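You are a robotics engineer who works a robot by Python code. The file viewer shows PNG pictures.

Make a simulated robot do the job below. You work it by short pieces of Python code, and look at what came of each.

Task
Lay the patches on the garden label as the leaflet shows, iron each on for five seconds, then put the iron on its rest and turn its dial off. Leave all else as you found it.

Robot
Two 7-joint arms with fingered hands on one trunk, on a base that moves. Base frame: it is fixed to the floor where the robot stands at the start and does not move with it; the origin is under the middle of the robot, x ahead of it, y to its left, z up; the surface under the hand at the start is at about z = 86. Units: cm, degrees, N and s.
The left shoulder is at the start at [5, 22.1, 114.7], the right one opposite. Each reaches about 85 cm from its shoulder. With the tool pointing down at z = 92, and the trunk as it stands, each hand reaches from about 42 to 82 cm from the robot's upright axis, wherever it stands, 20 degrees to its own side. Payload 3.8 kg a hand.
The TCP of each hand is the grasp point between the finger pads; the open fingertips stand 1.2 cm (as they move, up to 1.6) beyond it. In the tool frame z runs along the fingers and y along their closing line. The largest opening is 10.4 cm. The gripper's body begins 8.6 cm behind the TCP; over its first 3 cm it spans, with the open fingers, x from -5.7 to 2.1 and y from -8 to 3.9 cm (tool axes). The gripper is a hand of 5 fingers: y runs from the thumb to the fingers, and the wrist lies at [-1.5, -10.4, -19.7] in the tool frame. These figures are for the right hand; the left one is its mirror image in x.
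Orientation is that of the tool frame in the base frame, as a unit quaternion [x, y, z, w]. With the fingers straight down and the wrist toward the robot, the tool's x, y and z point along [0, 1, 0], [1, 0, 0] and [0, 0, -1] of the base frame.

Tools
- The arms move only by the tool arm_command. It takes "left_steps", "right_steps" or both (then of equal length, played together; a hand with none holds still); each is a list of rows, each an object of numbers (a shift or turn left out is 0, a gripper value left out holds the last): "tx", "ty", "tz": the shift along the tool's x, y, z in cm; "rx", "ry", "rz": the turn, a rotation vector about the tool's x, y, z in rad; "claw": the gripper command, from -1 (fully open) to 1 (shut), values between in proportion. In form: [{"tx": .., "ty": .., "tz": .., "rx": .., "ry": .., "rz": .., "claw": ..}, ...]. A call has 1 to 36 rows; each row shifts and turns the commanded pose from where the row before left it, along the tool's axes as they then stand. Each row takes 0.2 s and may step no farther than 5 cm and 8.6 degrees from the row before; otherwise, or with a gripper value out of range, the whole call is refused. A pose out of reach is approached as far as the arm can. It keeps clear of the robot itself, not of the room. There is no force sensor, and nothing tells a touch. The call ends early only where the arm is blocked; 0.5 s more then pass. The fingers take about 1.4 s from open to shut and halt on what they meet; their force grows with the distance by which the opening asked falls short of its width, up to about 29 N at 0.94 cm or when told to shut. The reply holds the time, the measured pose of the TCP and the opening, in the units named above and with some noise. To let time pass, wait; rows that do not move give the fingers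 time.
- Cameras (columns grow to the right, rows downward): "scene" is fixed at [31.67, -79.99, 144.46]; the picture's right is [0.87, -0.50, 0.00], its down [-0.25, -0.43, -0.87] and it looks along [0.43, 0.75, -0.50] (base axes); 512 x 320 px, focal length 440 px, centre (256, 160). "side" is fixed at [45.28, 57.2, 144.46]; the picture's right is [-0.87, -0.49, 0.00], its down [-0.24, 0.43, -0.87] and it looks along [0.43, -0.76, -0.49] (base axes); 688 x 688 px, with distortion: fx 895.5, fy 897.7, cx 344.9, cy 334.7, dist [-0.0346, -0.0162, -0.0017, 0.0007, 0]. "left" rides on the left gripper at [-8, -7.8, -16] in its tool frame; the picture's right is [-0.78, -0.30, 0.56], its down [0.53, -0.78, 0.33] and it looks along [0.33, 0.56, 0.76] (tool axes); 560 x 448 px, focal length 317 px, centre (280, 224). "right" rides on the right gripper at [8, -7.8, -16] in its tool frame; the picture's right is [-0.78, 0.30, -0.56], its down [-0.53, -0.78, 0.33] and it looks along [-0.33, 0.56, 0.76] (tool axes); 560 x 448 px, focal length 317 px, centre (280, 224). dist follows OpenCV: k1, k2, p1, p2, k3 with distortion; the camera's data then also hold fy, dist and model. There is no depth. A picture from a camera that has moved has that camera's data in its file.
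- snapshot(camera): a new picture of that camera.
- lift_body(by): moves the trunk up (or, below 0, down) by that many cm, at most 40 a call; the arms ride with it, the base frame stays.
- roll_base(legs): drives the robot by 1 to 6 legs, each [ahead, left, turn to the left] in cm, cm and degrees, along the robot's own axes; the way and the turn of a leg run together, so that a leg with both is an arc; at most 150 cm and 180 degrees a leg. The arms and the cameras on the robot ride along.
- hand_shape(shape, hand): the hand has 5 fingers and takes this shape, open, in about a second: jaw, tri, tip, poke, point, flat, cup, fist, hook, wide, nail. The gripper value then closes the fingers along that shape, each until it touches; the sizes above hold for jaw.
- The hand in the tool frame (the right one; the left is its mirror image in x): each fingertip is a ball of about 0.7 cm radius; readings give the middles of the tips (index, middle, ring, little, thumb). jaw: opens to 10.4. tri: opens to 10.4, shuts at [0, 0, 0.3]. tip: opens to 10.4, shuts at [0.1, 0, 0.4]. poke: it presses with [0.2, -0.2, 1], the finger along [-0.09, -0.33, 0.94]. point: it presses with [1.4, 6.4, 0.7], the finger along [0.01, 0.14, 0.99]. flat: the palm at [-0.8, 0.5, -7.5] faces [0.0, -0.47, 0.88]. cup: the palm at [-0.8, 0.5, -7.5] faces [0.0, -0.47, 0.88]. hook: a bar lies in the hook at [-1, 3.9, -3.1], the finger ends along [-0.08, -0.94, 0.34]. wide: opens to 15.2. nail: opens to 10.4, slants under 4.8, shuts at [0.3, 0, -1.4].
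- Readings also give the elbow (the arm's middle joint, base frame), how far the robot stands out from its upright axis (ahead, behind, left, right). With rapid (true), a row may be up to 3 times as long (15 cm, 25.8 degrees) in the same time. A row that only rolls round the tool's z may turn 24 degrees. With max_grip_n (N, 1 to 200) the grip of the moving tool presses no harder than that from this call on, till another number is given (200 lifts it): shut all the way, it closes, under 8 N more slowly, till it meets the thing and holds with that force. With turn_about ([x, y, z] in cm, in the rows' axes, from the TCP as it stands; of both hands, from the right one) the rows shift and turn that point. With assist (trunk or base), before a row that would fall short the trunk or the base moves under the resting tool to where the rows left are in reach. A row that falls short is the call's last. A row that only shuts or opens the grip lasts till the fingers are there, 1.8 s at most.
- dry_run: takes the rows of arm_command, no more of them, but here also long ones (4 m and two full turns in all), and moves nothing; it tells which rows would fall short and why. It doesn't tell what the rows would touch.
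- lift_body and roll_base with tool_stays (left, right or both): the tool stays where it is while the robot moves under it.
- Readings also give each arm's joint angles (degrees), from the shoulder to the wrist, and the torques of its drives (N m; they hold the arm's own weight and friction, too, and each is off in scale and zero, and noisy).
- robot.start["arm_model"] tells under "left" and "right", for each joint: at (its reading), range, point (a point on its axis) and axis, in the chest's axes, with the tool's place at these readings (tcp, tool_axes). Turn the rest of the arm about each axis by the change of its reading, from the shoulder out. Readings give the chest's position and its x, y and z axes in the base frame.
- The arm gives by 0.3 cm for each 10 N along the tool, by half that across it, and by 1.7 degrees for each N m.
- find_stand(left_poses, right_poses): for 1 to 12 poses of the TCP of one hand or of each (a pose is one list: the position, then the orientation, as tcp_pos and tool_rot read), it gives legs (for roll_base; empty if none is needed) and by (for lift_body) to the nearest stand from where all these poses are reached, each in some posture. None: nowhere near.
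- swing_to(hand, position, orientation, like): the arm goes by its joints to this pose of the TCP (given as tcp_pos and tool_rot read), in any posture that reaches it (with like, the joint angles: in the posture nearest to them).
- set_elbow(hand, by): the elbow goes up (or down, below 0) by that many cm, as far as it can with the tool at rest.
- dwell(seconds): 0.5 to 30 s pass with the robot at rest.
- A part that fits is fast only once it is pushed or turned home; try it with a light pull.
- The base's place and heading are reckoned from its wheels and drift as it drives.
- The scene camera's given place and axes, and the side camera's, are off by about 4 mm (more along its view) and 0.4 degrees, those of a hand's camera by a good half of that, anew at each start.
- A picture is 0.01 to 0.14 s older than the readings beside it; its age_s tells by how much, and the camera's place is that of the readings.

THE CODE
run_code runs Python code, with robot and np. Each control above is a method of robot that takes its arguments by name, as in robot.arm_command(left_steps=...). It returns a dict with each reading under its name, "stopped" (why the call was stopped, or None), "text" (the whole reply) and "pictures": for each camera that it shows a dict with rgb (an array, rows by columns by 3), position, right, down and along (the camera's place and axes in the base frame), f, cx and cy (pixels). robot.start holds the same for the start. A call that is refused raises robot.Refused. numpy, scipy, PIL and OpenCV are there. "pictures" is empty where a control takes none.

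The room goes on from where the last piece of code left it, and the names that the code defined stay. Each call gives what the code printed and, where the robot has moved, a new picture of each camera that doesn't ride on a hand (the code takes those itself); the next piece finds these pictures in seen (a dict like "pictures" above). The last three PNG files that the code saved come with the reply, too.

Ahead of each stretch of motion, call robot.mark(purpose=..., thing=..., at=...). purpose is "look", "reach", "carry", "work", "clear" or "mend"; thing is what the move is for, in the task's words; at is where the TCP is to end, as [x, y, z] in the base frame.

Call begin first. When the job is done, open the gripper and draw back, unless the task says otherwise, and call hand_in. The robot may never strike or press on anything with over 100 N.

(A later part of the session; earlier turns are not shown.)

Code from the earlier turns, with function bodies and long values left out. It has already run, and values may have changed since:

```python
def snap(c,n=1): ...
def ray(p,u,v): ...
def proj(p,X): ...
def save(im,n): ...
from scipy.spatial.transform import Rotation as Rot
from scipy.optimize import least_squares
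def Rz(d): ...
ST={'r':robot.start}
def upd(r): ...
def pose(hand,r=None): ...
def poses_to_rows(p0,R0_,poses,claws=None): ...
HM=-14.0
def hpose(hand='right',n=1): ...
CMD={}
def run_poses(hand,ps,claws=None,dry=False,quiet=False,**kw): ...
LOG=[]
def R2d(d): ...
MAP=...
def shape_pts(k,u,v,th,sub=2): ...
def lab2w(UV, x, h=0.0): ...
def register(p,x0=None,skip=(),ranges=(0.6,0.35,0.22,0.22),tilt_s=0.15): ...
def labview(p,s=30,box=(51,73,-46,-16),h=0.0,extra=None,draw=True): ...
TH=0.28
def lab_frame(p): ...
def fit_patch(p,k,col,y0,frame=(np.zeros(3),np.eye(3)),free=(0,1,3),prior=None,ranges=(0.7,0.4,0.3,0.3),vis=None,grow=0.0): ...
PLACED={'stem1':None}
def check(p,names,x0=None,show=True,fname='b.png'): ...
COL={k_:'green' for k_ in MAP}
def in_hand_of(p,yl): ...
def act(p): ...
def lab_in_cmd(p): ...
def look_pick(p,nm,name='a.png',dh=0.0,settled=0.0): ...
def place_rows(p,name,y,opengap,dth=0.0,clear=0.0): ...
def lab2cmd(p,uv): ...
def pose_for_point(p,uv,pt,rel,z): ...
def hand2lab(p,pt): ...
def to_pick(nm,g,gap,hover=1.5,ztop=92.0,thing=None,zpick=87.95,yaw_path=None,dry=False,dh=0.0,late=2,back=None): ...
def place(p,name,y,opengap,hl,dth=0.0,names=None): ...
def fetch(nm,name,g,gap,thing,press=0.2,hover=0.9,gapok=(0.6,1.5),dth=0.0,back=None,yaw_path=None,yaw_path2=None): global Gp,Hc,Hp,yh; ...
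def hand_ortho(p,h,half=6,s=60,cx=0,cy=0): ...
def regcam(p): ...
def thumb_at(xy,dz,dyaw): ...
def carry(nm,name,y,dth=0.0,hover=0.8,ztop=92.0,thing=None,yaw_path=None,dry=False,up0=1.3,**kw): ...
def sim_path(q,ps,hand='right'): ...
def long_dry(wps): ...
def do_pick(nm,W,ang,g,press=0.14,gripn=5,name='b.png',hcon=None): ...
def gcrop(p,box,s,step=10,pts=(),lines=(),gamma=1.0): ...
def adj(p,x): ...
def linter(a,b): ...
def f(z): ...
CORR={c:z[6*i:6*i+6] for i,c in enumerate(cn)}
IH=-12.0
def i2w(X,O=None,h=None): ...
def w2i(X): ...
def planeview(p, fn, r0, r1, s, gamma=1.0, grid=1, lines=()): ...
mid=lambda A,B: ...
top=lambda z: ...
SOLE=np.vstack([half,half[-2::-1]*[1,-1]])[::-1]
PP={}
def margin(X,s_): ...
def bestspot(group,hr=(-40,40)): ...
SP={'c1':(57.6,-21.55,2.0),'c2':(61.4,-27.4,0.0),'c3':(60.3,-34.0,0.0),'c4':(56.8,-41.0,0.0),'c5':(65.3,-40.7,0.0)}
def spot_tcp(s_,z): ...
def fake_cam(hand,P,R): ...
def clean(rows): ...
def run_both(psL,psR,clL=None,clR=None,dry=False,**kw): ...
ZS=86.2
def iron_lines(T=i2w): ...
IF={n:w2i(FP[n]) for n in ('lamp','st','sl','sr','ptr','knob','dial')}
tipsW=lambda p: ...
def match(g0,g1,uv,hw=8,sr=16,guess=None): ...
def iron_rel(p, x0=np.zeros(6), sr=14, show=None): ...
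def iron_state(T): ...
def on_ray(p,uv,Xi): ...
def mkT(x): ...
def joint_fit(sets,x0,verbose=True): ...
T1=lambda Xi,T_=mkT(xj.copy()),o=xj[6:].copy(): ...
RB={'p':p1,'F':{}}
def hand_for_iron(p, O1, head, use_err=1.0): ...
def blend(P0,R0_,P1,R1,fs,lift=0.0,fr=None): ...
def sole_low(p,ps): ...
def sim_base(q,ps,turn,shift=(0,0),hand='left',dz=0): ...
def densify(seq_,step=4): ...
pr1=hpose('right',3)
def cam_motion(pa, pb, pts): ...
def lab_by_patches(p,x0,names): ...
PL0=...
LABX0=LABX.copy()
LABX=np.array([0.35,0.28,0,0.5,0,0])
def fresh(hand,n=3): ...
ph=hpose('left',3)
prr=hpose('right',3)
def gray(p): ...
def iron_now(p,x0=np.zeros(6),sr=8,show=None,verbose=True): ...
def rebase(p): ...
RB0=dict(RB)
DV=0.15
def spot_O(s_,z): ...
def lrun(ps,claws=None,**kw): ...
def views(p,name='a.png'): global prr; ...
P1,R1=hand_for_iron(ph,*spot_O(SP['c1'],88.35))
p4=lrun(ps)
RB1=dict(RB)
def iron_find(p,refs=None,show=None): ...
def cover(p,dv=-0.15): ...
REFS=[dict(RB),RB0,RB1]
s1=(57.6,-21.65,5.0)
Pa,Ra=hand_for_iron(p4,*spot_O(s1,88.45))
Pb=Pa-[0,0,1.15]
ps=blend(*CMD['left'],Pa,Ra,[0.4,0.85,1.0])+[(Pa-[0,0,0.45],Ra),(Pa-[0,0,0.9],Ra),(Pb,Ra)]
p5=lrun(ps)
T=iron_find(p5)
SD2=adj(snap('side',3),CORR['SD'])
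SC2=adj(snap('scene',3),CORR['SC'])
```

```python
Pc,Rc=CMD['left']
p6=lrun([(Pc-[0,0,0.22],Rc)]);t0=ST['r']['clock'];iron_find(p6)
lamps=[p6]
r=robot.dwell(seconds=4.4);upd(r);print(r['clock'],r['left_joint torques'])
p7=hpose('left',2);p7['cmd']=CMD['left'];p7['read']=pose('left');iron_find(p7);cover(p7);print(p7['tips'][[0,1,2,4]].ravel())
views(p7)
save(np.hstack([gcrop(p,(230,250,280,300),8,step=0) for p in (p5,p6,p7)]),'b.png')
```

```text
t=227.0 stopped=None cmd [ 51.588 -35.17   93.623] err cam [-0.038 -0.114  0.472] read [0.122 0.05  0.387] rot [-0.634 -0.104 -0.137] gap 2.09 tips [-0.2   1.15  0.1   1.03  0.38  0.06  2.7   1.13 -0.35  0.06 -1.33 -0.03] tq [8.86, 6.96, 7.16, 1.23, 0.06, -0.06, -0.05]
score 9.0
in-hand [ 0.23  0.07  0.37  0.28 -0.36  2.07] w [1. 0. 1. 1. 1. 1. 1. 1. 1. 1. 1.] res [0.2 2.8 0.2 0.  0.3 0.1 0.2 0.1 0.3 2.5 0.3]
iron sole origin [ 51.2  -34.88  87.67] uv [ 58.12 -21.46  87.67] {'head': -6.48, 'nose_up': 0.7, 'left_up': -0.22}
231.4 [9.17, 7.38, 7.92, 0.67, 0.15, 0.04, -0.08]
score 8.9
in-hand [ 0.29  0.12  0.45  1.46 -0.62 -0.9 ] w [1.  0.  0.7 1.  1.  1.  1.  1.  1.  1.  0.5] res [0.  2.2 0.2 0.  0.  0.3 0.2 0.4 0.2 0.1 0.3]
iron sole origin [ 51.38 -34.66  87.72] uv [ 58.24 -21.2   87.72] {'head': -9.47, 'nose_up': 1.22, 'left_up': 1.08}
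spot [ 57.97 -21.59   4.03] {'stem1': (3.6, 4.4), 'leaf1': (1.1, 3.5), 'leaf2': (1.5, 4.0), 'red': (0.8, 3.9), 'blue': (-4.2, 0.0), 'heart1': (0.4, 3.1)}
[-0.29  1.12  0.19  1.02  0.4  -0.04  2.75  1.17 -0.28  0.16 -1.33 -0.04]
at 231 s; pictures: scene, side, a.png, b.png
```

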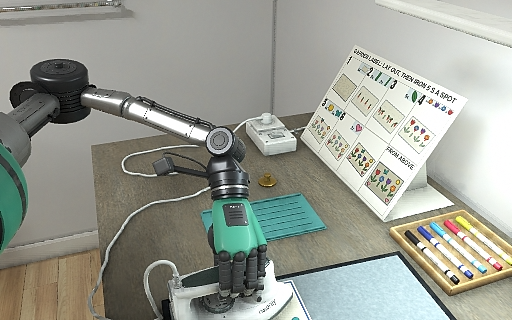

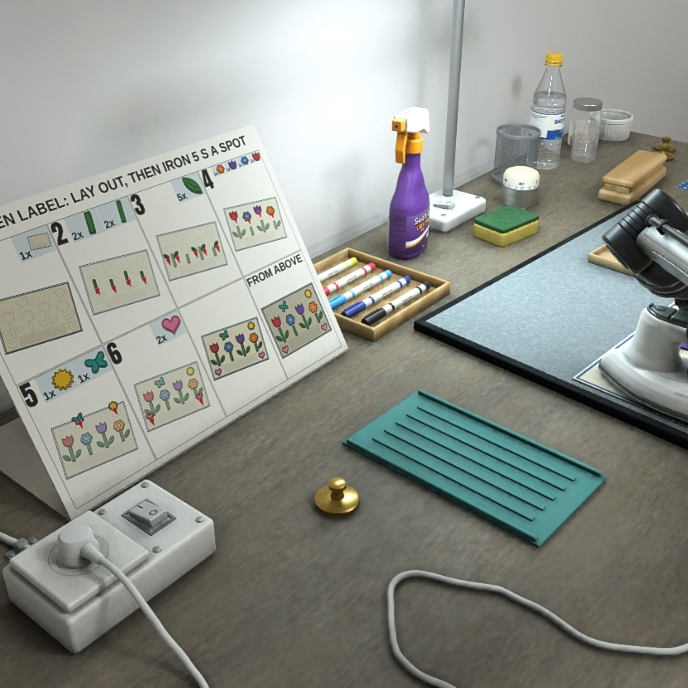

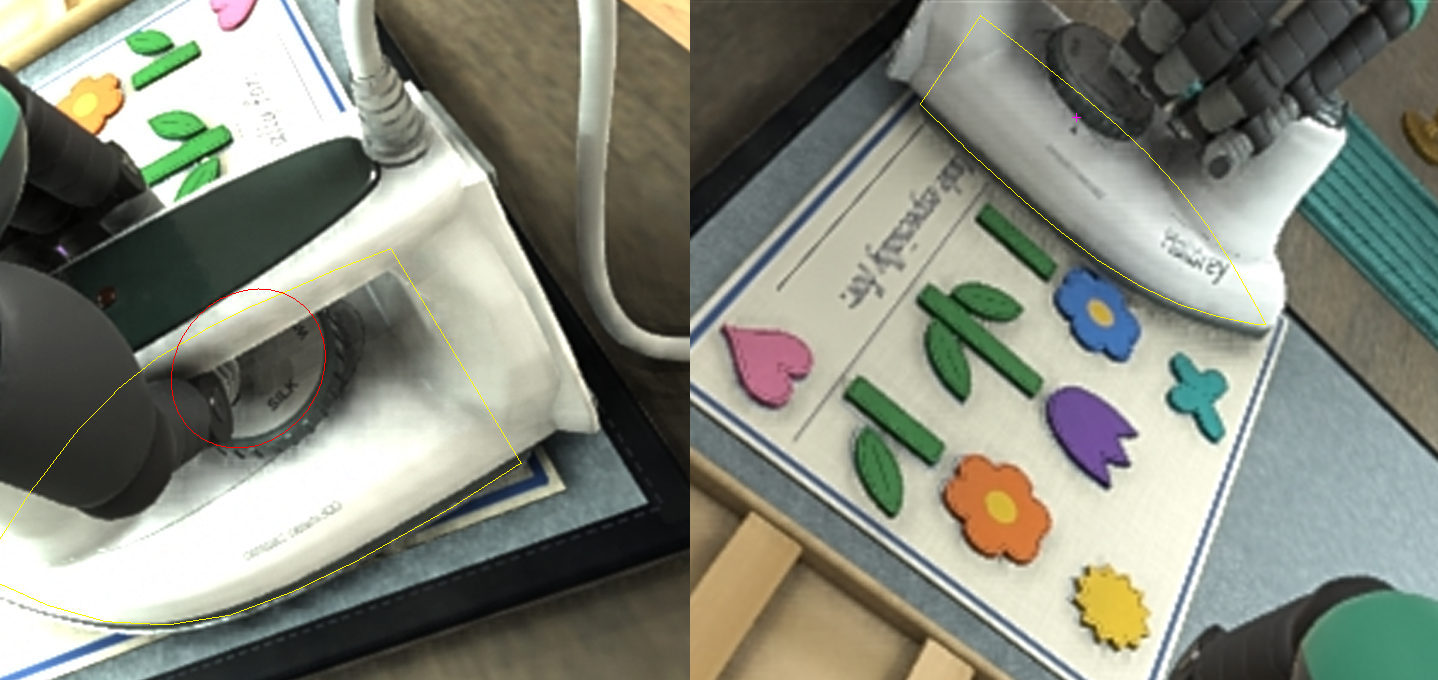

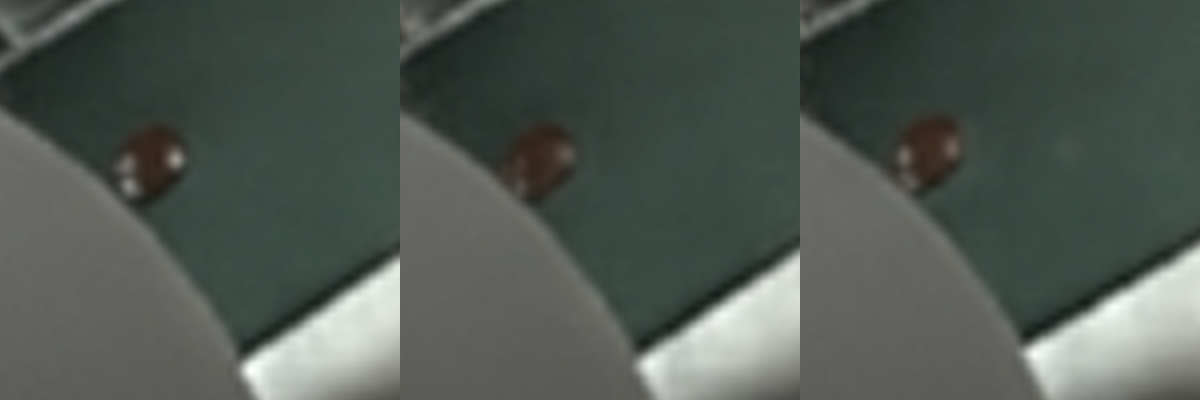

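```python
def rcheck(names,fname=None,base=None):
    global prr
    prr=hpose('right',4);x0=pr1['lab'].copy();x0[:3]+=Rz(-HM)@(prr['hand'][0]-pr1['hand'][0])
    dx,n_,e=cam_motion(pr1,prr,lab2w([MAP[k_][1:3] for k_ in ('heart2','sun','orange','leaf5','stem4','purple')]+[linter('br','bf'),linter('br','bn')],pr1['lab'],0.2))
    x0=pr1['lab'].copy();x0[:3]+=Rz(-HM)@dx[:3]
    print('reg',register(prr,x0,skip=list(PLACED),ranges=(0.4,0.25,0.22)));ex=[];out={}
    for nm in names:
        k,u,v,th=MAP[nm];y,fr,res=fit_patch(prr,k,COL[nm],RBASE[nm],lab_frame(prr));out[nm]=y
        d=(y-RBASE[nm])[[0,1,3]];e0=PL0[nm][[0,1,3]]-[u,v,th]
        print(f'  {nm}: moved {np.round(d,2)} -> error {np.round(e0+d,2)} seen {fr} res {res}');ex.append(shape_pts(k,*RBASE[nm][[0,1,3]],1)[0])
    if fname: save(labview(prr,32,h=TH),fname)
    return out
RBASE={nm:fit_patch(pr1,MAP[nm][0],COL[nm],PL0[nm],lab_frame(pr1))[0] for nm in MAP}
rcheck(['stem2','blue','fly','leaf3','stem3','purple'],'a.png')
SD2=adj(snap('side',4),CORR['SD']);save(gcrop(SD2,(578,330,688,445),8,step=20,gamma=0.7),'b.png')
```

```text
reg (array([ 0.481,  0.225, -0.239,  0.383, -0.165, -0.019]), np.int64(504), np.float64(0.0053838263570039945))
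  stem2: moved [-0.01  0.03  0.09] -> error [-0.04 -0.11  0.89] seen 0.9 res 0.14
  blue: moved [-0.06 -0.02  0.17] -> error [-0.14 -0.01 -1.83] seen 0.23 res 0.18
  fly: moved [-0.01 -0.01  0.76] -> error [-0.01 -0.06 -0.64] seen 0.47 res 0.23
  leaf3: moved [-0.01 -0.01  0.21] -> error [-0.01 -0.06 -2.29] seen 0.86 res 0.15
  stem3: moved [-0.01 -0.01  0.24] -> error [0.   0.01 0.44] seen 0.7 res 0.27
  purple: moved [-0.04 -0.    1.26] -> error [ 0.07  0.1  -0.74] seen 0.23 res 0.12
at 231 s; pictures: a.png, b.png
```

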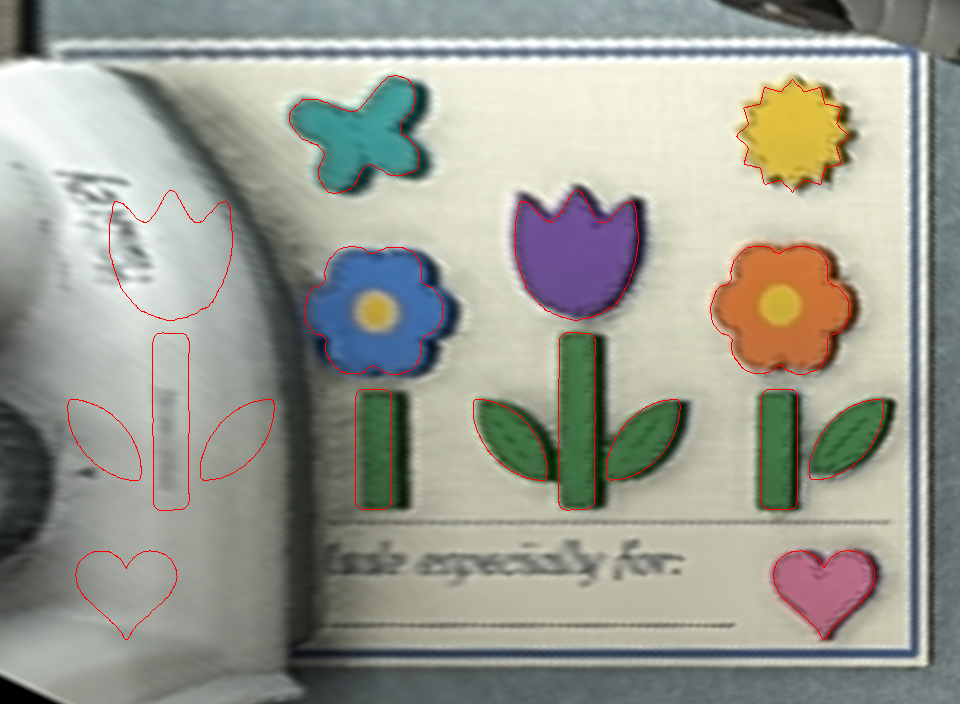

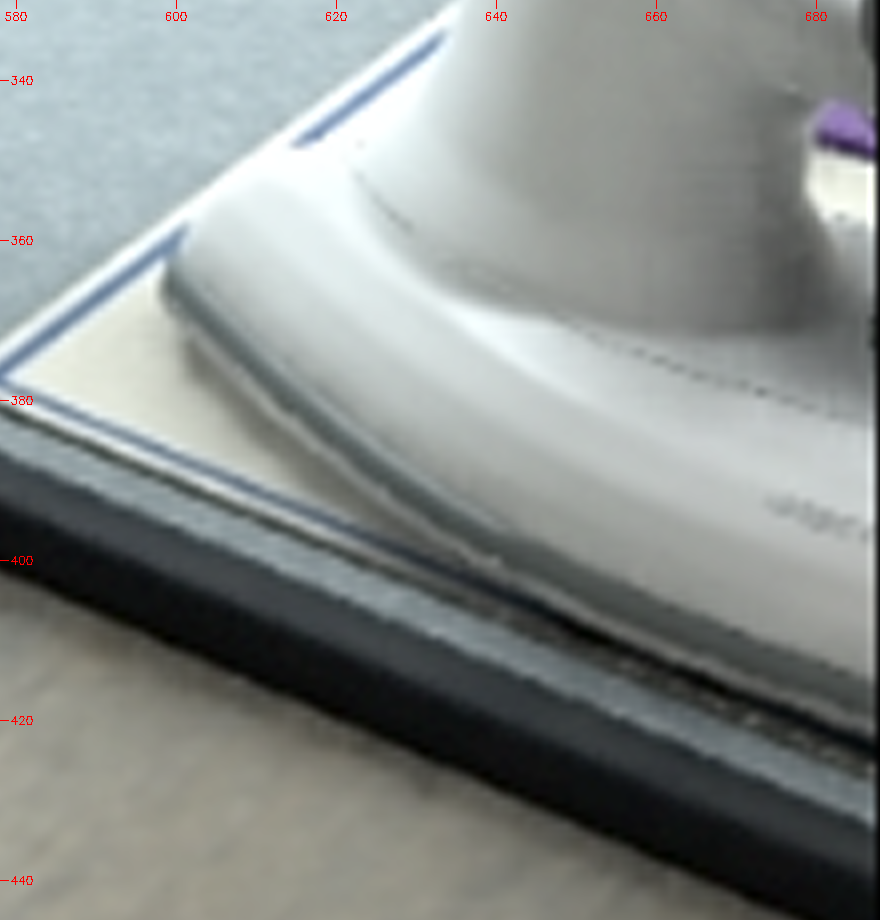

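```python
def flat_ref(p,z=87.65):
    T=p['iron'];O,A_,d=iron_state(T);O1=np.r_[O[:2],z];A1=Rz(d['head']);dR=A1@A_.T
    p['iron']=lambda Xi:(T(Xi)-O)@dR.T+O1;p['Xw']=(p['Xw']-O)@dR.T+O1;rebase(p)
rebase(p7);RB7=dict(RB)
iron_find(p6,[REFS[0]]);flat_ref(p6);REFS=[dict(RB)]+REFS
iron_find(p7,[REFS[0]])
SP['c2']=(61.5,-27.3,0.0)
Pc,Rc=CMD['left']
Pa,Ra=hand_for_iron(p7,*spot_O(SP['c2'],89.2),use_err=0.5)
up=[(Pc+[0,0,z_],Rc) for z_ in (0.9,2.0)]
ps=up+blend(*up[-1],Pa,Ra,[0.12,0.4,0.7,0.92,1.0],lift=0.3);print(sole_low(p7,ps))
robot.mark(purpose='carry',thing='iron',at=[float(x) for x in Pa-[0,0,2.2]])
p8=lrun(ps);T=iron_find(p8);cover(p8);views(p8)
SD2=adj(snap('side',4),CORR['SD']);SC2=adj(snap('scene',4),CORR['SC'])
save(np.hstack([gcrop(SD2,(578,330,688,445),6,step=20)[:680],gcrop(p8,(280,330,450,448),5.8,step=20)[:680]]),'b.png')
```

```text
score 9.0
in-hand [ 0.23  0.07  0.37  0.28 -0.36  2.07] w [1. 0. 1. 1. 1. 1. 1. 1. 1. 1. 1.] res [0.2 2.8 0.2 0.  0.3 0.1 0.2 0.1 0.3 2.5 0.3]
iron sole origin [ 51.2  -34.88  87.67] uv [ 58.12 -21.46  87.67] {'head': -6.48, 'nose_up': 0.7, 'left_up': -0.22}
score 9.0
in-hand [ 0.07  0.06  0.07  1.09 -0.65 -2.77] w [1.  1.  0.7 1.  1.  1.  1.  1.  1.  1.  1. ] res [0.1 0.8 0.1 0.  0.2 0.1 0.2 0.4 0.3 2.5 0.3]
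iron sole origin [ 51.4  -34.67  87.69] uv [ 58.26 -21.2   87.69] {'head': -9.27, 'nose_up': 0.67, 'left_up': 1.25}
[88.   89.1  89.19 89.33 89.26 89.05 88.96]
t=233.3 stopped=None cmd [ 53.706 -41.467  95.356] err cam [ 0.033 -0.031  0.057] read [ 0.034 -0.073 -0.026] rot [-0.234 -0.095  0.001] gap 1.4 tips [-0.73  0.81  0.19  1.15  0.07 -0.04  2.68  1.01 -0.05  0.06 -1.01 -0.06] tq [16.48, 4.92, 11.69, 0.25, 1.52, 0.42, 0.02]
score 3.0
in-hand [ 0.52 -0.52 -0.56  0.23  2.47  3.41] w [0.7 0.  0.6 0.  0.  0.  1.  1.  0.9 0.2 0. ] res [0.1 1.7 0.3 2.7 1.9 1.6 0.8 0.2 2.1 3.6 2.4]
iron sole origin [ 52.5  -41.56  88.15] uv [ 61.   -27.62  88.15] {'head': -18.38, 'nose_up': -3.76, 'left_up': -3.79}
spot [ 60.67 -28.04  -4.88] {'stem2': (1.5, 4.5), 'leaf2': (-1.5, 0.9), 'leaf3': (-0.9, 1.7), 'blue': (1.8, 4.3), 'purple': (-3.3, 0.7), 'fly': (-0.7, 3.0)}
at 234 s; pictures: scene, side, a.png, b.png
```

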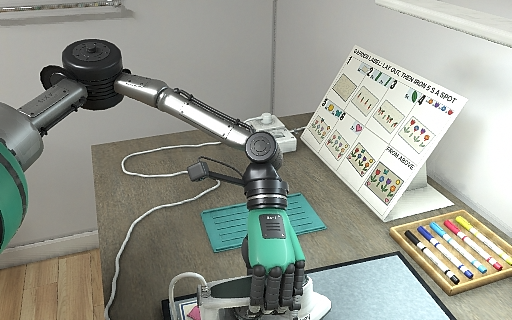

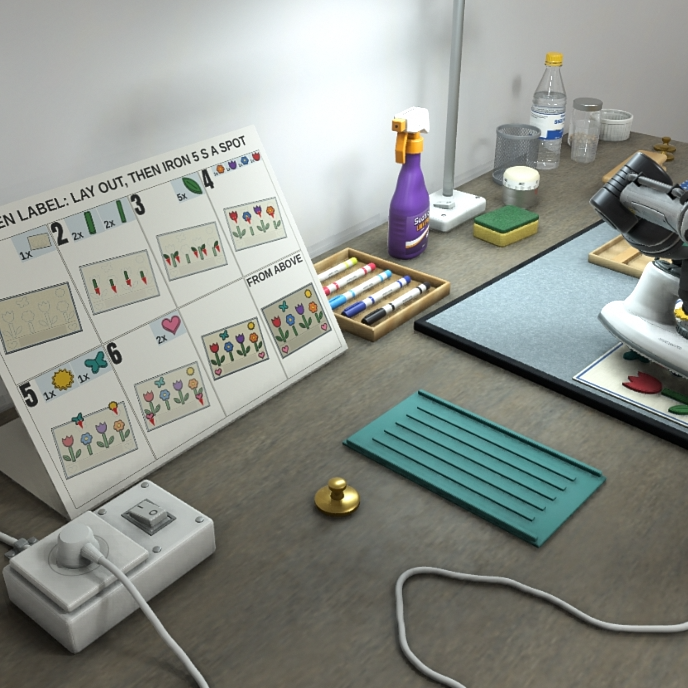

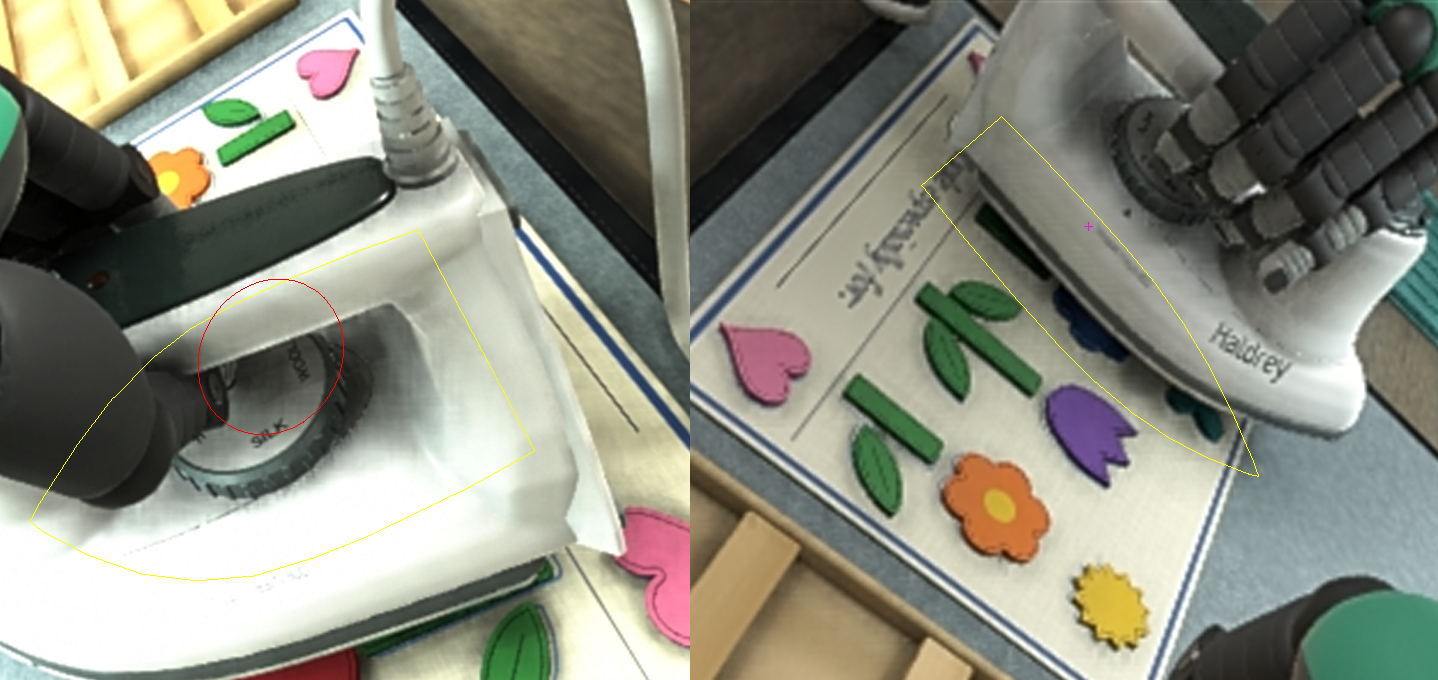

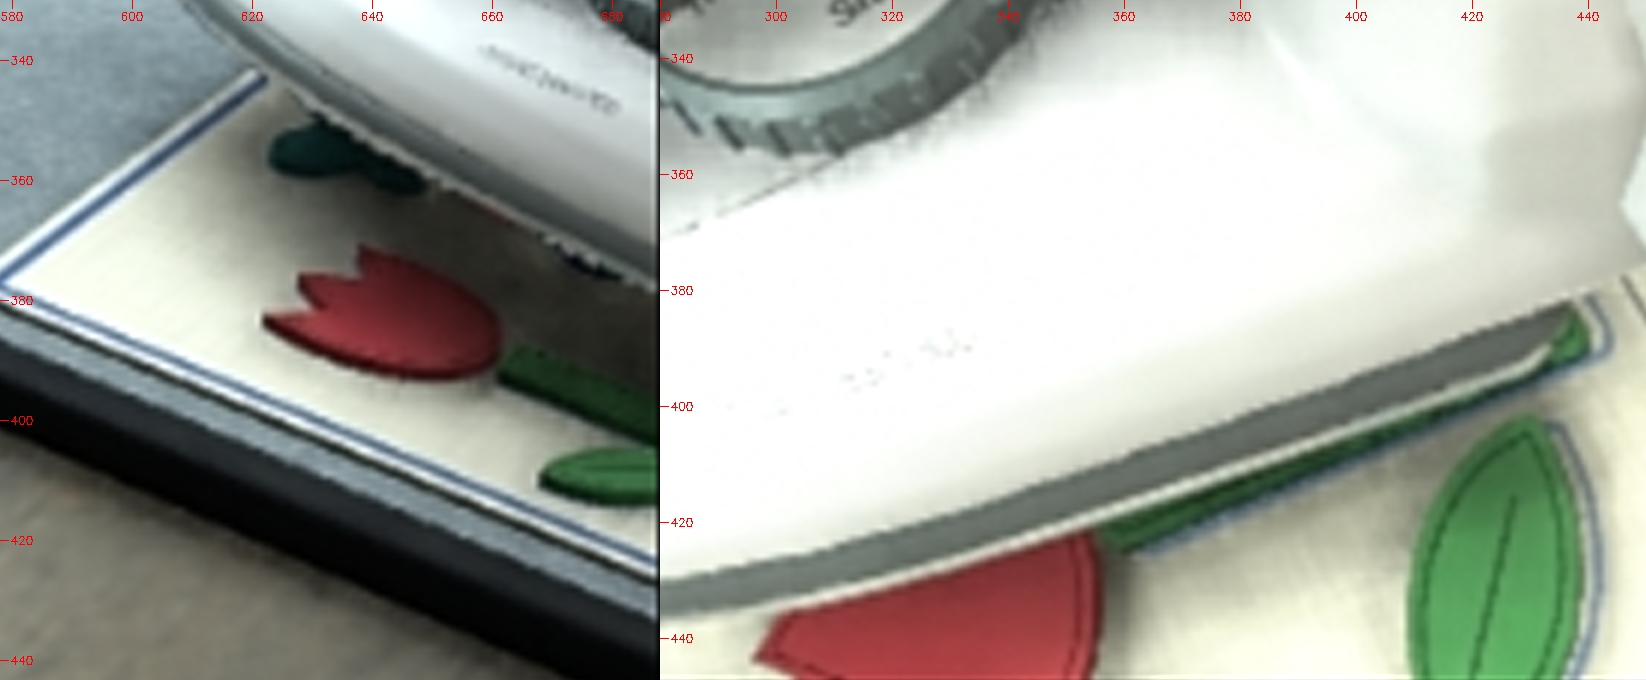

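```python
def inv_T(T,Xw):
    O,A_,_=iron_state(T);return (np.asarray(Xw)-O)@A_+[0,0,ZS]
LI={n_:inv_T(RB0['T'],f_[1]) for n_,f_ in RB0['F'].items()};print({n_:np.round(x_,2).tolist() for n_,x_ in LI.items()})
MI=dict(IF);MI.update(logo=np.array([7.05,-2.92,88.77]),hbr=np.array([-6.83,-4.33,87.08]),t1=np.array([2.32,4.0,88.78]),t2=np.array([-0.61,3.84,88.8]),hbl=np.array([-7.12,4.25,87.21]))
def to_model_frame(p,lab):
    # camera moved so that the label lies at LABX
    q_={k_:v_ for k_,v_ in p.items() if k_ not in('ridge','ok')};O=lab2w([[60,-30],[61,-30],[60,-29]],lab);N=lab2w([[60,-30],[61,-30],[60,-29]],LABX)
    fr=lambda O:np.array([O[1]-O[0],O[2]-O[0],np.cross(O[1]-O[0],O[2]-O[0])]).T
    Rm=fr(N)@fr(O).T;q_['position']=N[0]+Rm@(np.array(p['position'])-O[0])
    for k_ in('right','down','along'): q_[k_]=Rm@np.array(p[k_])
    return q_
def mkT2(x):
    Rm=Rz(x[5])@Rot.from_euler('y',-x[4],degrees=True).as_matrix()@Rot.from_euler('x',x[3],degrees=True).as_matrix();o=np.array(x[:3]);return lambda Xi:(np.asarray(Xi,float)-[0,0,ZS])@Rm.T+o
def manual_fit(obs_,x0):
    f=lambda y:np.r_[np.ravel([(proj(c,mkT2(y)(Xi)+(y[6:] if ish else 0))-uv)/sg for c,Xi,uv,sg,ish in obs_]),y[6:]/0.15]
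    s=least_squares(f,np.r_[x0,0,0,0],loss='soft_l1');print(np.round(s.fun,1));return s.x
rcheck(['leaf3','stem3','purple'])
Rm=to_model_frame(prr,prr['lab']);SDm=to_model_frame(SD2,LABX0);SCm=to_model_frame(SC2,LABX0)
ob=[(Rm,MI['ptr'],(298.5,62.4),0.6,0),(Rm,MI['logo'],(334.7,104.4),1,0),(Rm,MI['hbr'],(248,41),2,0),(SDm,MI['t1'],(658,338),0.8,0),(SDm,MI['t2'],(681.3,348),0.8,0),
    (p8,LI['lamp'],(242.2,261.7),1,1),(p8,LI['silk'],(316.5,329),1,1),(p8,LI['hbl'],(469,379),1.5,1),(p8,LI['sleeve'],(380.4,219),2,1),(p8,LI['foot'],(425,236),2,1),(p8,LI['inlay'],(365,209.6),2,1)]
x=manual_fit(ob,[53,-40,89.5,12,5,-14]);T=mkT2(x);print(x)
print(np.round(T(np.c_[SOLE,np.full(len(SOLE),ZS)])@Rz(HM),2)[[0,3,6,9,12,15,18]])
save(np.hstack([gcrop(p8,(200,140,500,440),2.3,lines=iron_lines(T)[:2],pts=[T(v_) for v_ in LI.values()],step=0,gamma=1.4)[:680],gcrop(Rm,(210,0,400,170),4,lines=iron_lines(T)[:2],pts=[T(MI[k_]) for k_ in('ptr','logo','hbr','knob')],step=0)[:680]]),'a.png')
save(np.hstack([gcrop(SCm,(170,240,340,320),5,lines=iron_lines(T)[:1],pts=[T(x_) for x_ in IF.values()],step=20),gcrop(SDm,(578,250,688,383.4),3,lines=iron_lines(T)[:1],pts=[T(x_) for x_ in IF.values()],step=20)[:400]]),'b.png')
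print(p8['tips'],np.round(inv_T(T,tipsW(p8)),2))
```

```text
{'lamp': [1.46, -0.34, 95.55], 'htr': [-7.18, -1.99, 95.11], 'hbl': [-7.18, 4.23, 87.23], 'silk': [-0.64, 1.27, 90.5], 'txt1': [1.75, 3.97, 88.79], 'txt2': [-0.3, 3.85, 88.79], 'foot': [-7.4, 1.17, 94.72], 'sleeve': [-5.89, 0.23, 95.69], 'inlay': [-5.4, -0.96, 95.4], 'solecorner': [-5.59, 3.86, 86.76], 'dialrim': [-2.16, 1.56, 90.26]}
reg (array([ 0.483,  0.213, -0.243,  0.373, -0.171, -0.047]), np.int64(542), np.float64(0.004272768894715045))
  leaf3: moved [ 0.    0.02 -0.02] -> error [ 0.   -0.03 -2.52] seen 0.86 res 0.12
  stem3: moved [-0.01 -0.    0.36] -> error [0.   0.02 0.56] seen 0.7 res 0.23
  purple: moved [  0.26   0.82 -18.06] -> error [  0.37   0.92 -20.06] seen 0.03 res 0.07
[ 0.2 -0.3  0.2  0.1 -1.2 -0.   0.1 -0.8 -0.4  0.8  0.3  0.5  0.  -0.7 -0.1  0.3 -0.3 -0.4 -0.2 -0.7  0.2  1.1  0.1  0.4  0.4]
[ 54.604 -39.241  89.713  12.766   3.255 -22.614   0.019   0.066   0.063]
[[ 56.81 -27.9   88.55]
 [ 63.84 -29.56  88.82]
 [ 69.94 -29.15  89.46]
 [ 74.81 -26.73  90.42]
 [ 70.8  -22.97  90.87]
 [ 65.06 -20.77  90.83]
 [ 57.87 -20.27  90.29]]
[[-0.73  0.81  0.19]
 [ 1.15  0.07 -0.04]
 [ 2.68  1.01 -0.05]
 [ 4.28  3.96 -1.14]
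 [ 0.06 -1.01 -0.06]] [[-0.25 -1.95 92.59]
 [ 1.53 -1.1  92.07]
 [ 3.14 -1.9  92.06]
 [ 5.3  -4.11 93.75]
 [ 0.33 -0.14 91.94]]
at 234 s; pictures: a.png, b.png
```

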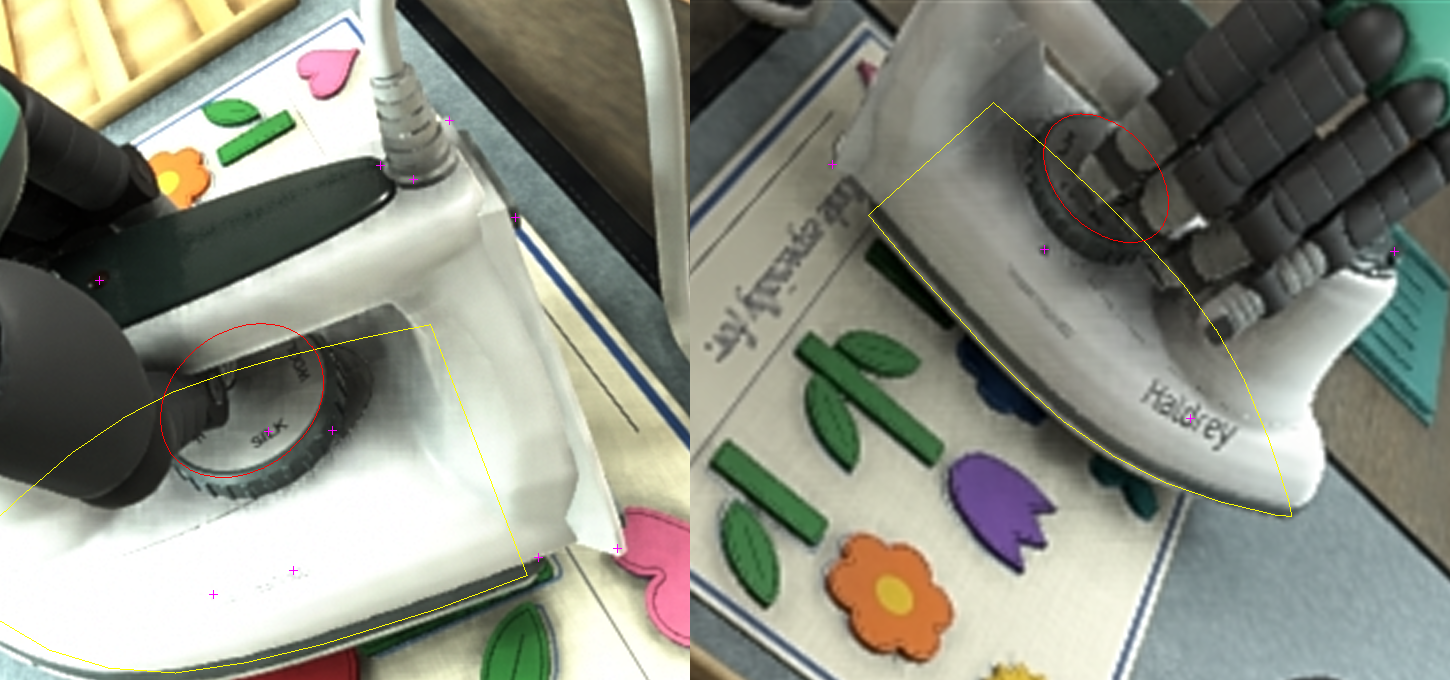

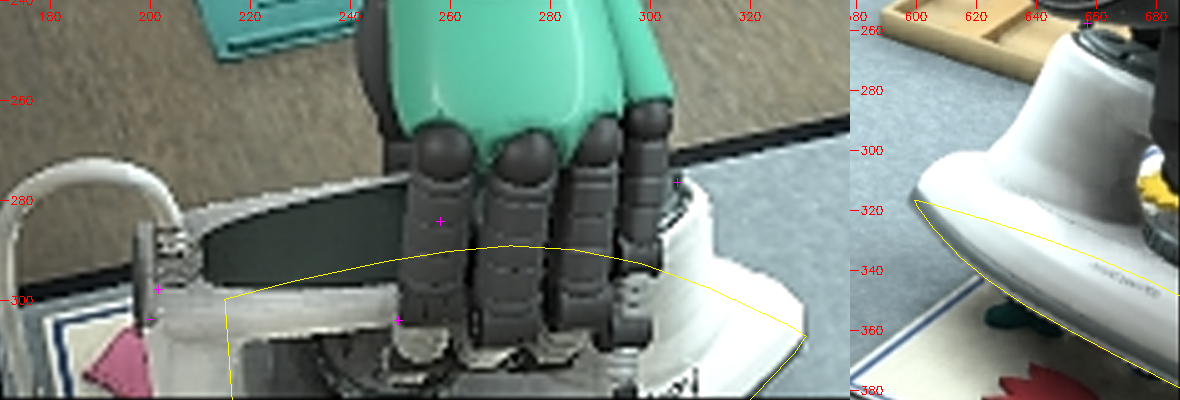

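```python
def set_ref(p,T,off=np.zeros(3)):
    T_=lambda Xi:T(Xi)
    F={n_:(proj(p,T(Xi)+off),T(Xi)+off,5 if n_=='lamp' else 8) for n_,Xi in LI.items()}
    RB.update(p=p,F=F,T=T_);p['iron']=T_;p['ix']=np.zeros(6)
LI['crook']=np.array([-4.0,1.6,93.0]);LI['rim2']=np.array([0.8,2.3,90.3]);LI['seam']=np.array([-6.6,1.75,94.6])
set_ref(p8,mkT2(x),x[6:]);REFS=[dict(RB)]+REFS
Pa,Ra=hand_for_iron(p8,*spot_O(SP['c2'],89.05),use_err=0.5)
ps=blend(*CMD['left'],Pa,Ra,[0.08,0.28,0.52,0.76,0.93,1.0],lift=0.15);print(sole_low(p8,ps),Pa)
full=list(ps)
for n_,s_ in list(SP.items())[1:]: full+=[hand_for_iron(p8,*spot_O(s_,z_),use_err=0) for z_ in(89,87.2,89)]
full+=[hand_for_iron(p8,i2w([0,0,z_]),IH,use_err=0) for z_ in (89.5,86)]
t2=run_poses('left',full,dry=True);print(t2)
assert t2.startswith('every')
p9=lrun(ps);T=iron_find(p9,REFS[:1],show='b.png');cover(p9);views(p9)
```

```text
[88.56 88.71 88.86 88.95 89.   89.01] [ 53.587 -42.176  95.102]
left hand would fall short: row 17 (row 17: joint 1, 5 at its end (1 is at the shoulder); short by 1.1 cm and 0.0 degrees; another posture of the arm reaches the last pose; with assist the robot looks for a place from which the rows are in reach)
left fingertips at the last pose, as now bent (base frame): [[63.8, -15.4, 92.4], [65.4, -14.7, 92.0], [66.9, -15.8, 91.9], [68.5, -18.8, 93.8], [64.5, -13.7, 91.8]]
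Traceback (most recent call last):
  File "code139", line 13, in <module>
    assert t2.startswith('every')
           ~~~~~~~~~~~~~^^^^^^^^^
AssertionError
at 234 s; pictures: scene, side
```

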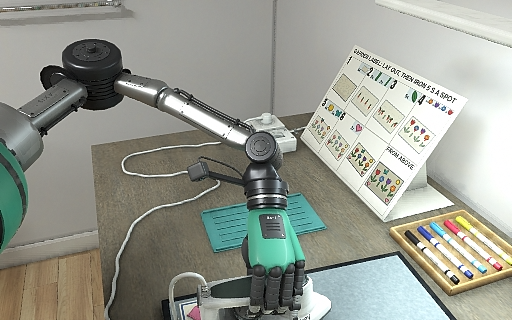

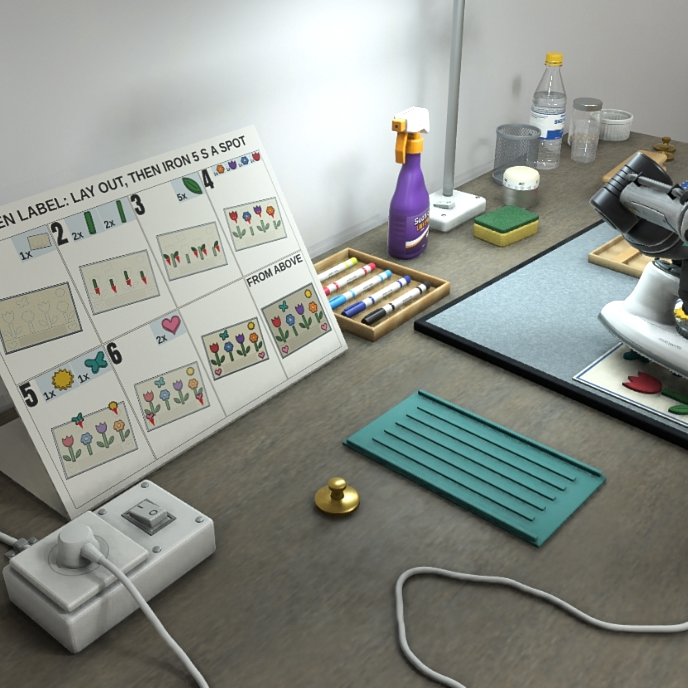

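```python
p9=lrun(ps);T=iron_find(p9,REFS[:1],show='b.png');cover(p9);views(p9)
```

```text
t=235.2 stopped=None cmd [ 53.587 -42.176  95.102] err cam [-0.071 -0.166  0.251] read [ 0.113 -0.034  0.058] rot [ 0.003 -0.172  0.04 ] gap 1.43 tips [-0.66  0.75  0.16  1.1  -0.09 -0.21  2.72  0.63 -0.21 -0.01 -0.9  -0.09] tq [16.11, 4.58, 11.81, 1.16, 1.81, 0.15, 0.1]
score 9.0
in-hand [ 0.    0.02  0.03  0.41 -1.39  0.91] w [1.  0.3 1.  1.  0.  1.  0.6 1.  1.  1.  0.8 0.8 1.  1. ] res [0.  1.  0.2 0.  0.2 0.2 1.9 0.3 0.5 0.9 0.3 2.3 0.3 0.3]
iron sole origin [ 53.51 -41.1   89.31] uv [ 61.87 -26.93  89.31] {'head': -12.33, 'nose_up': 1.17, 'left_up': 0.85}
spot [ 61.55 -27.36   1.17] {'stem2': (0.7, 4.4), 'leaf2': (-1.1, 1.5), 'leaf3': (-1.4, 0.9), 'red': (-3.6, 0.2), 'blue': (2.1, 4.2), 'fly': (0.8, 3.3)}
at 235 s; pictures: scene, side, b.png, a.png
```

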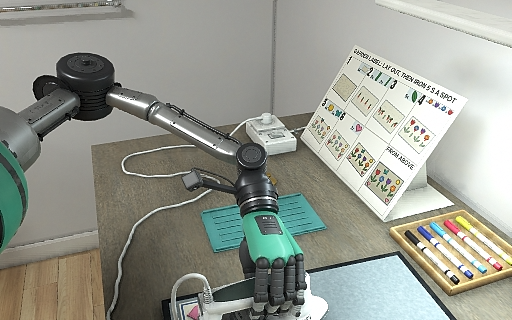

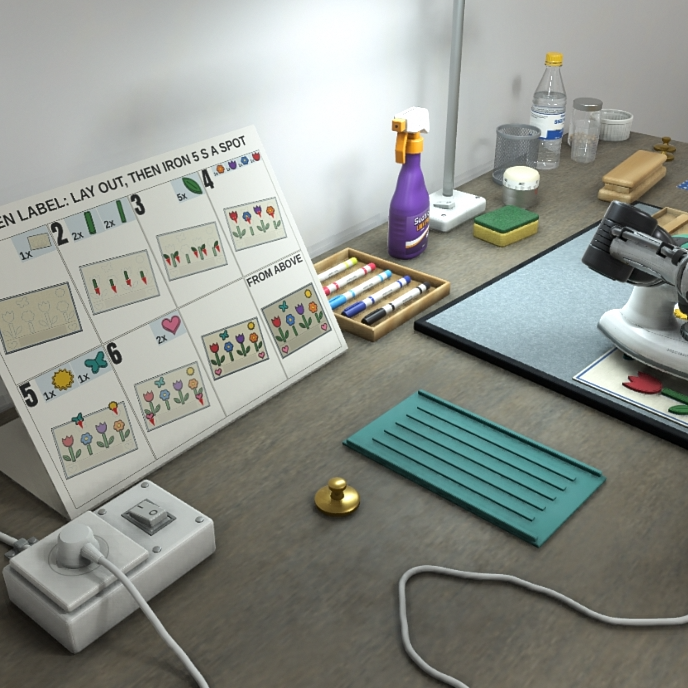

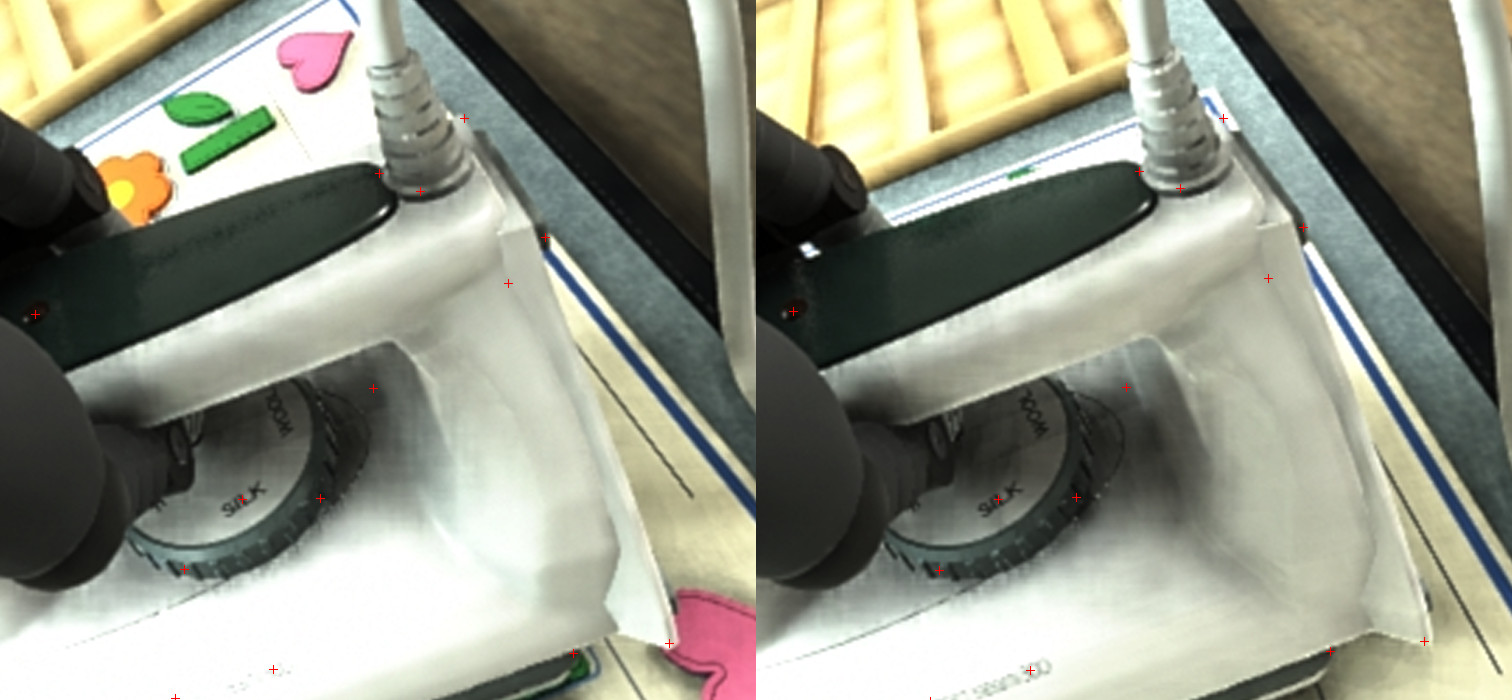

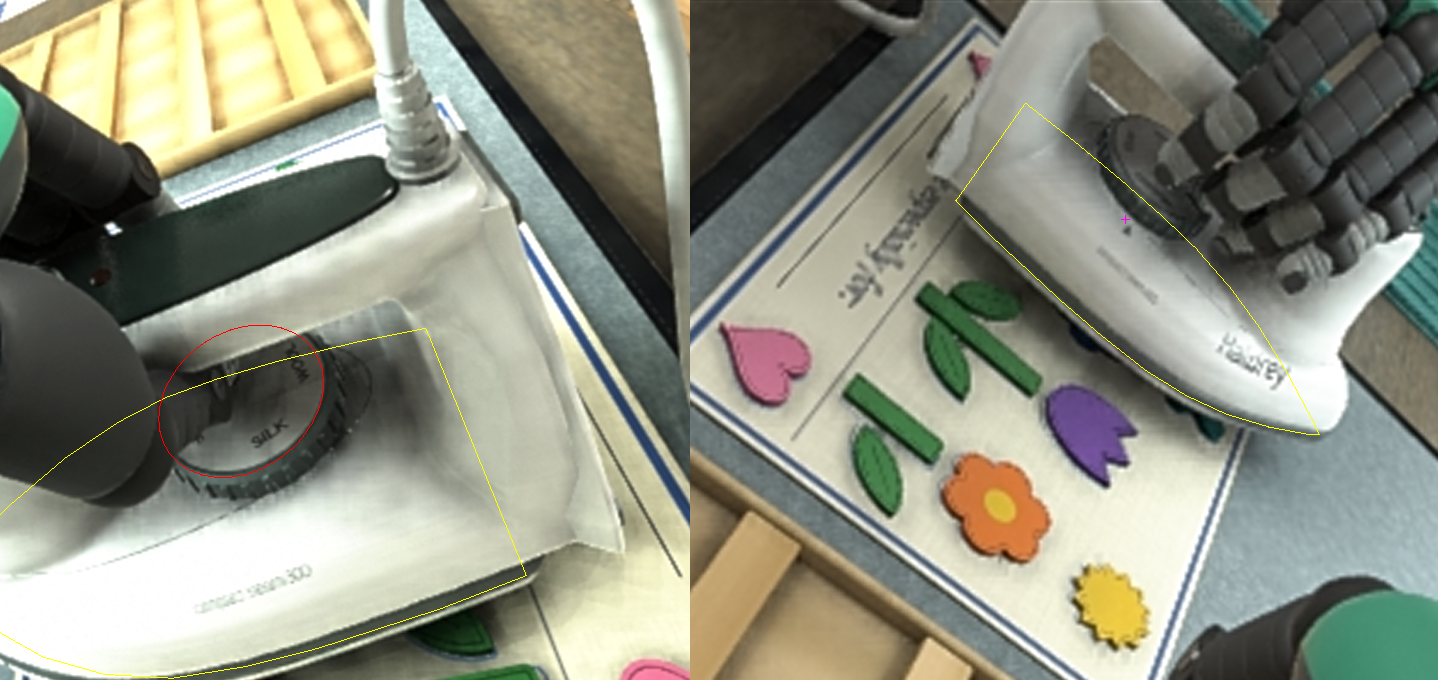

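```python
DV=0.0
def press(p,s_,thing,depth=0.7,hold=4.9):
    global pa,pb
    z0=iron_state(p['iron'])[0][2]
    Pa,Ra=hand_for_iron(p,*spot_O(s_,88.3));Pb=Pa-[0,0,88.3-87.63+depth]
    ps=blend(*CMD['left'],Pa,Ra,[0.4,1.0],fr=[0.6,1.0])+[(Pa-[0,0,0.5],Ra),(Pa-[0,0,1.0],Ra),(Pb,Ra)];print(sole_low(p,ps))
    t_=run_poses('left',ps,dry=True);assert t_.startswith('every'),t_
    robot.mark(purpose='work',thing=thing,at=[float(v_) for v_ in Pb])
    tq0=ST['r']['left_joint torques'];pa=lrun(ps);iron_find(pa,REFS[:2]);cover(pa,0);print('torque change',np.round(np.array(ST['r']['left_joint torques'])-tq0,2))
    return pa
def hold(sec):
    r=robot.dwell(seconds=sec);upd(r);print('t',r['clock'],r['left_joint torques'])
    p=hpose('left',2);p['cmd']=CMD['left'];p['read']=pose('left');LOG.append(('left',p));iron_find(p,REFS[:2]);cover(p,0);print(p['tips'][[0,1,2,4]].ravel());return p
rebase(p9);REFS=[dict(RB)]+REFS
pa=press(p9,(61.4,-27.2,0.5),'blue flower, its stem and the butterfly');views(pa)
```

```text
[88.61 88.01 87.51 87.01 86.64]
t=236.5 stopped=None cmd [ 53.568 -42.076  92.731] err cam [-0.14   0.04   0.722] read [-0.068  0.076  0.749] rot [-0.235 -0.206 -0.009] gap 1.35 tips [-0.66  0.75  0.16  0.95 -0.12 -0.24  2.54  0.53 -0.3  -0.08 -0.67 -0.02] tq [10.26, 4.87, 6.58, 1.07, -0.15, 0.41, -0.11]
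score 10.7
in-hand [-0.03  0.02  0.25 -0.42  0.08  0.12] w [1.  0.2 0.3 1.  1.  1.  1.  1.  1.  1.  1.  1.  1.  1. ] res [0.1 0.5 0.1 0.1 0.7 0.2 0.2 0.6 0.2 2.1 0.2 0.6 0.1 0.1]
iron sole origin [ 53.26 -40.88  87.64] uv [ 61.57 -26.78  87.64] {'head': -12.92, 'nose_up': 0.01, 'left_up': -0.65}
spot [ 61.26 -27.06   0.58] {'stem2': (1.0, 4.3), 'leaf2': (-0.8, 1.8), 'leaf3': (-1.7, 0.6), 'red': (-3.4, 0.4), 'blue': (1.8, 4.3), 'fly': (0.5, 3.4)}
torque change [-5.85  0.29 -5.23 -0.09 -1.96  0.26 -0.21]
at 237 s; pictures: scene, side, a.png
```

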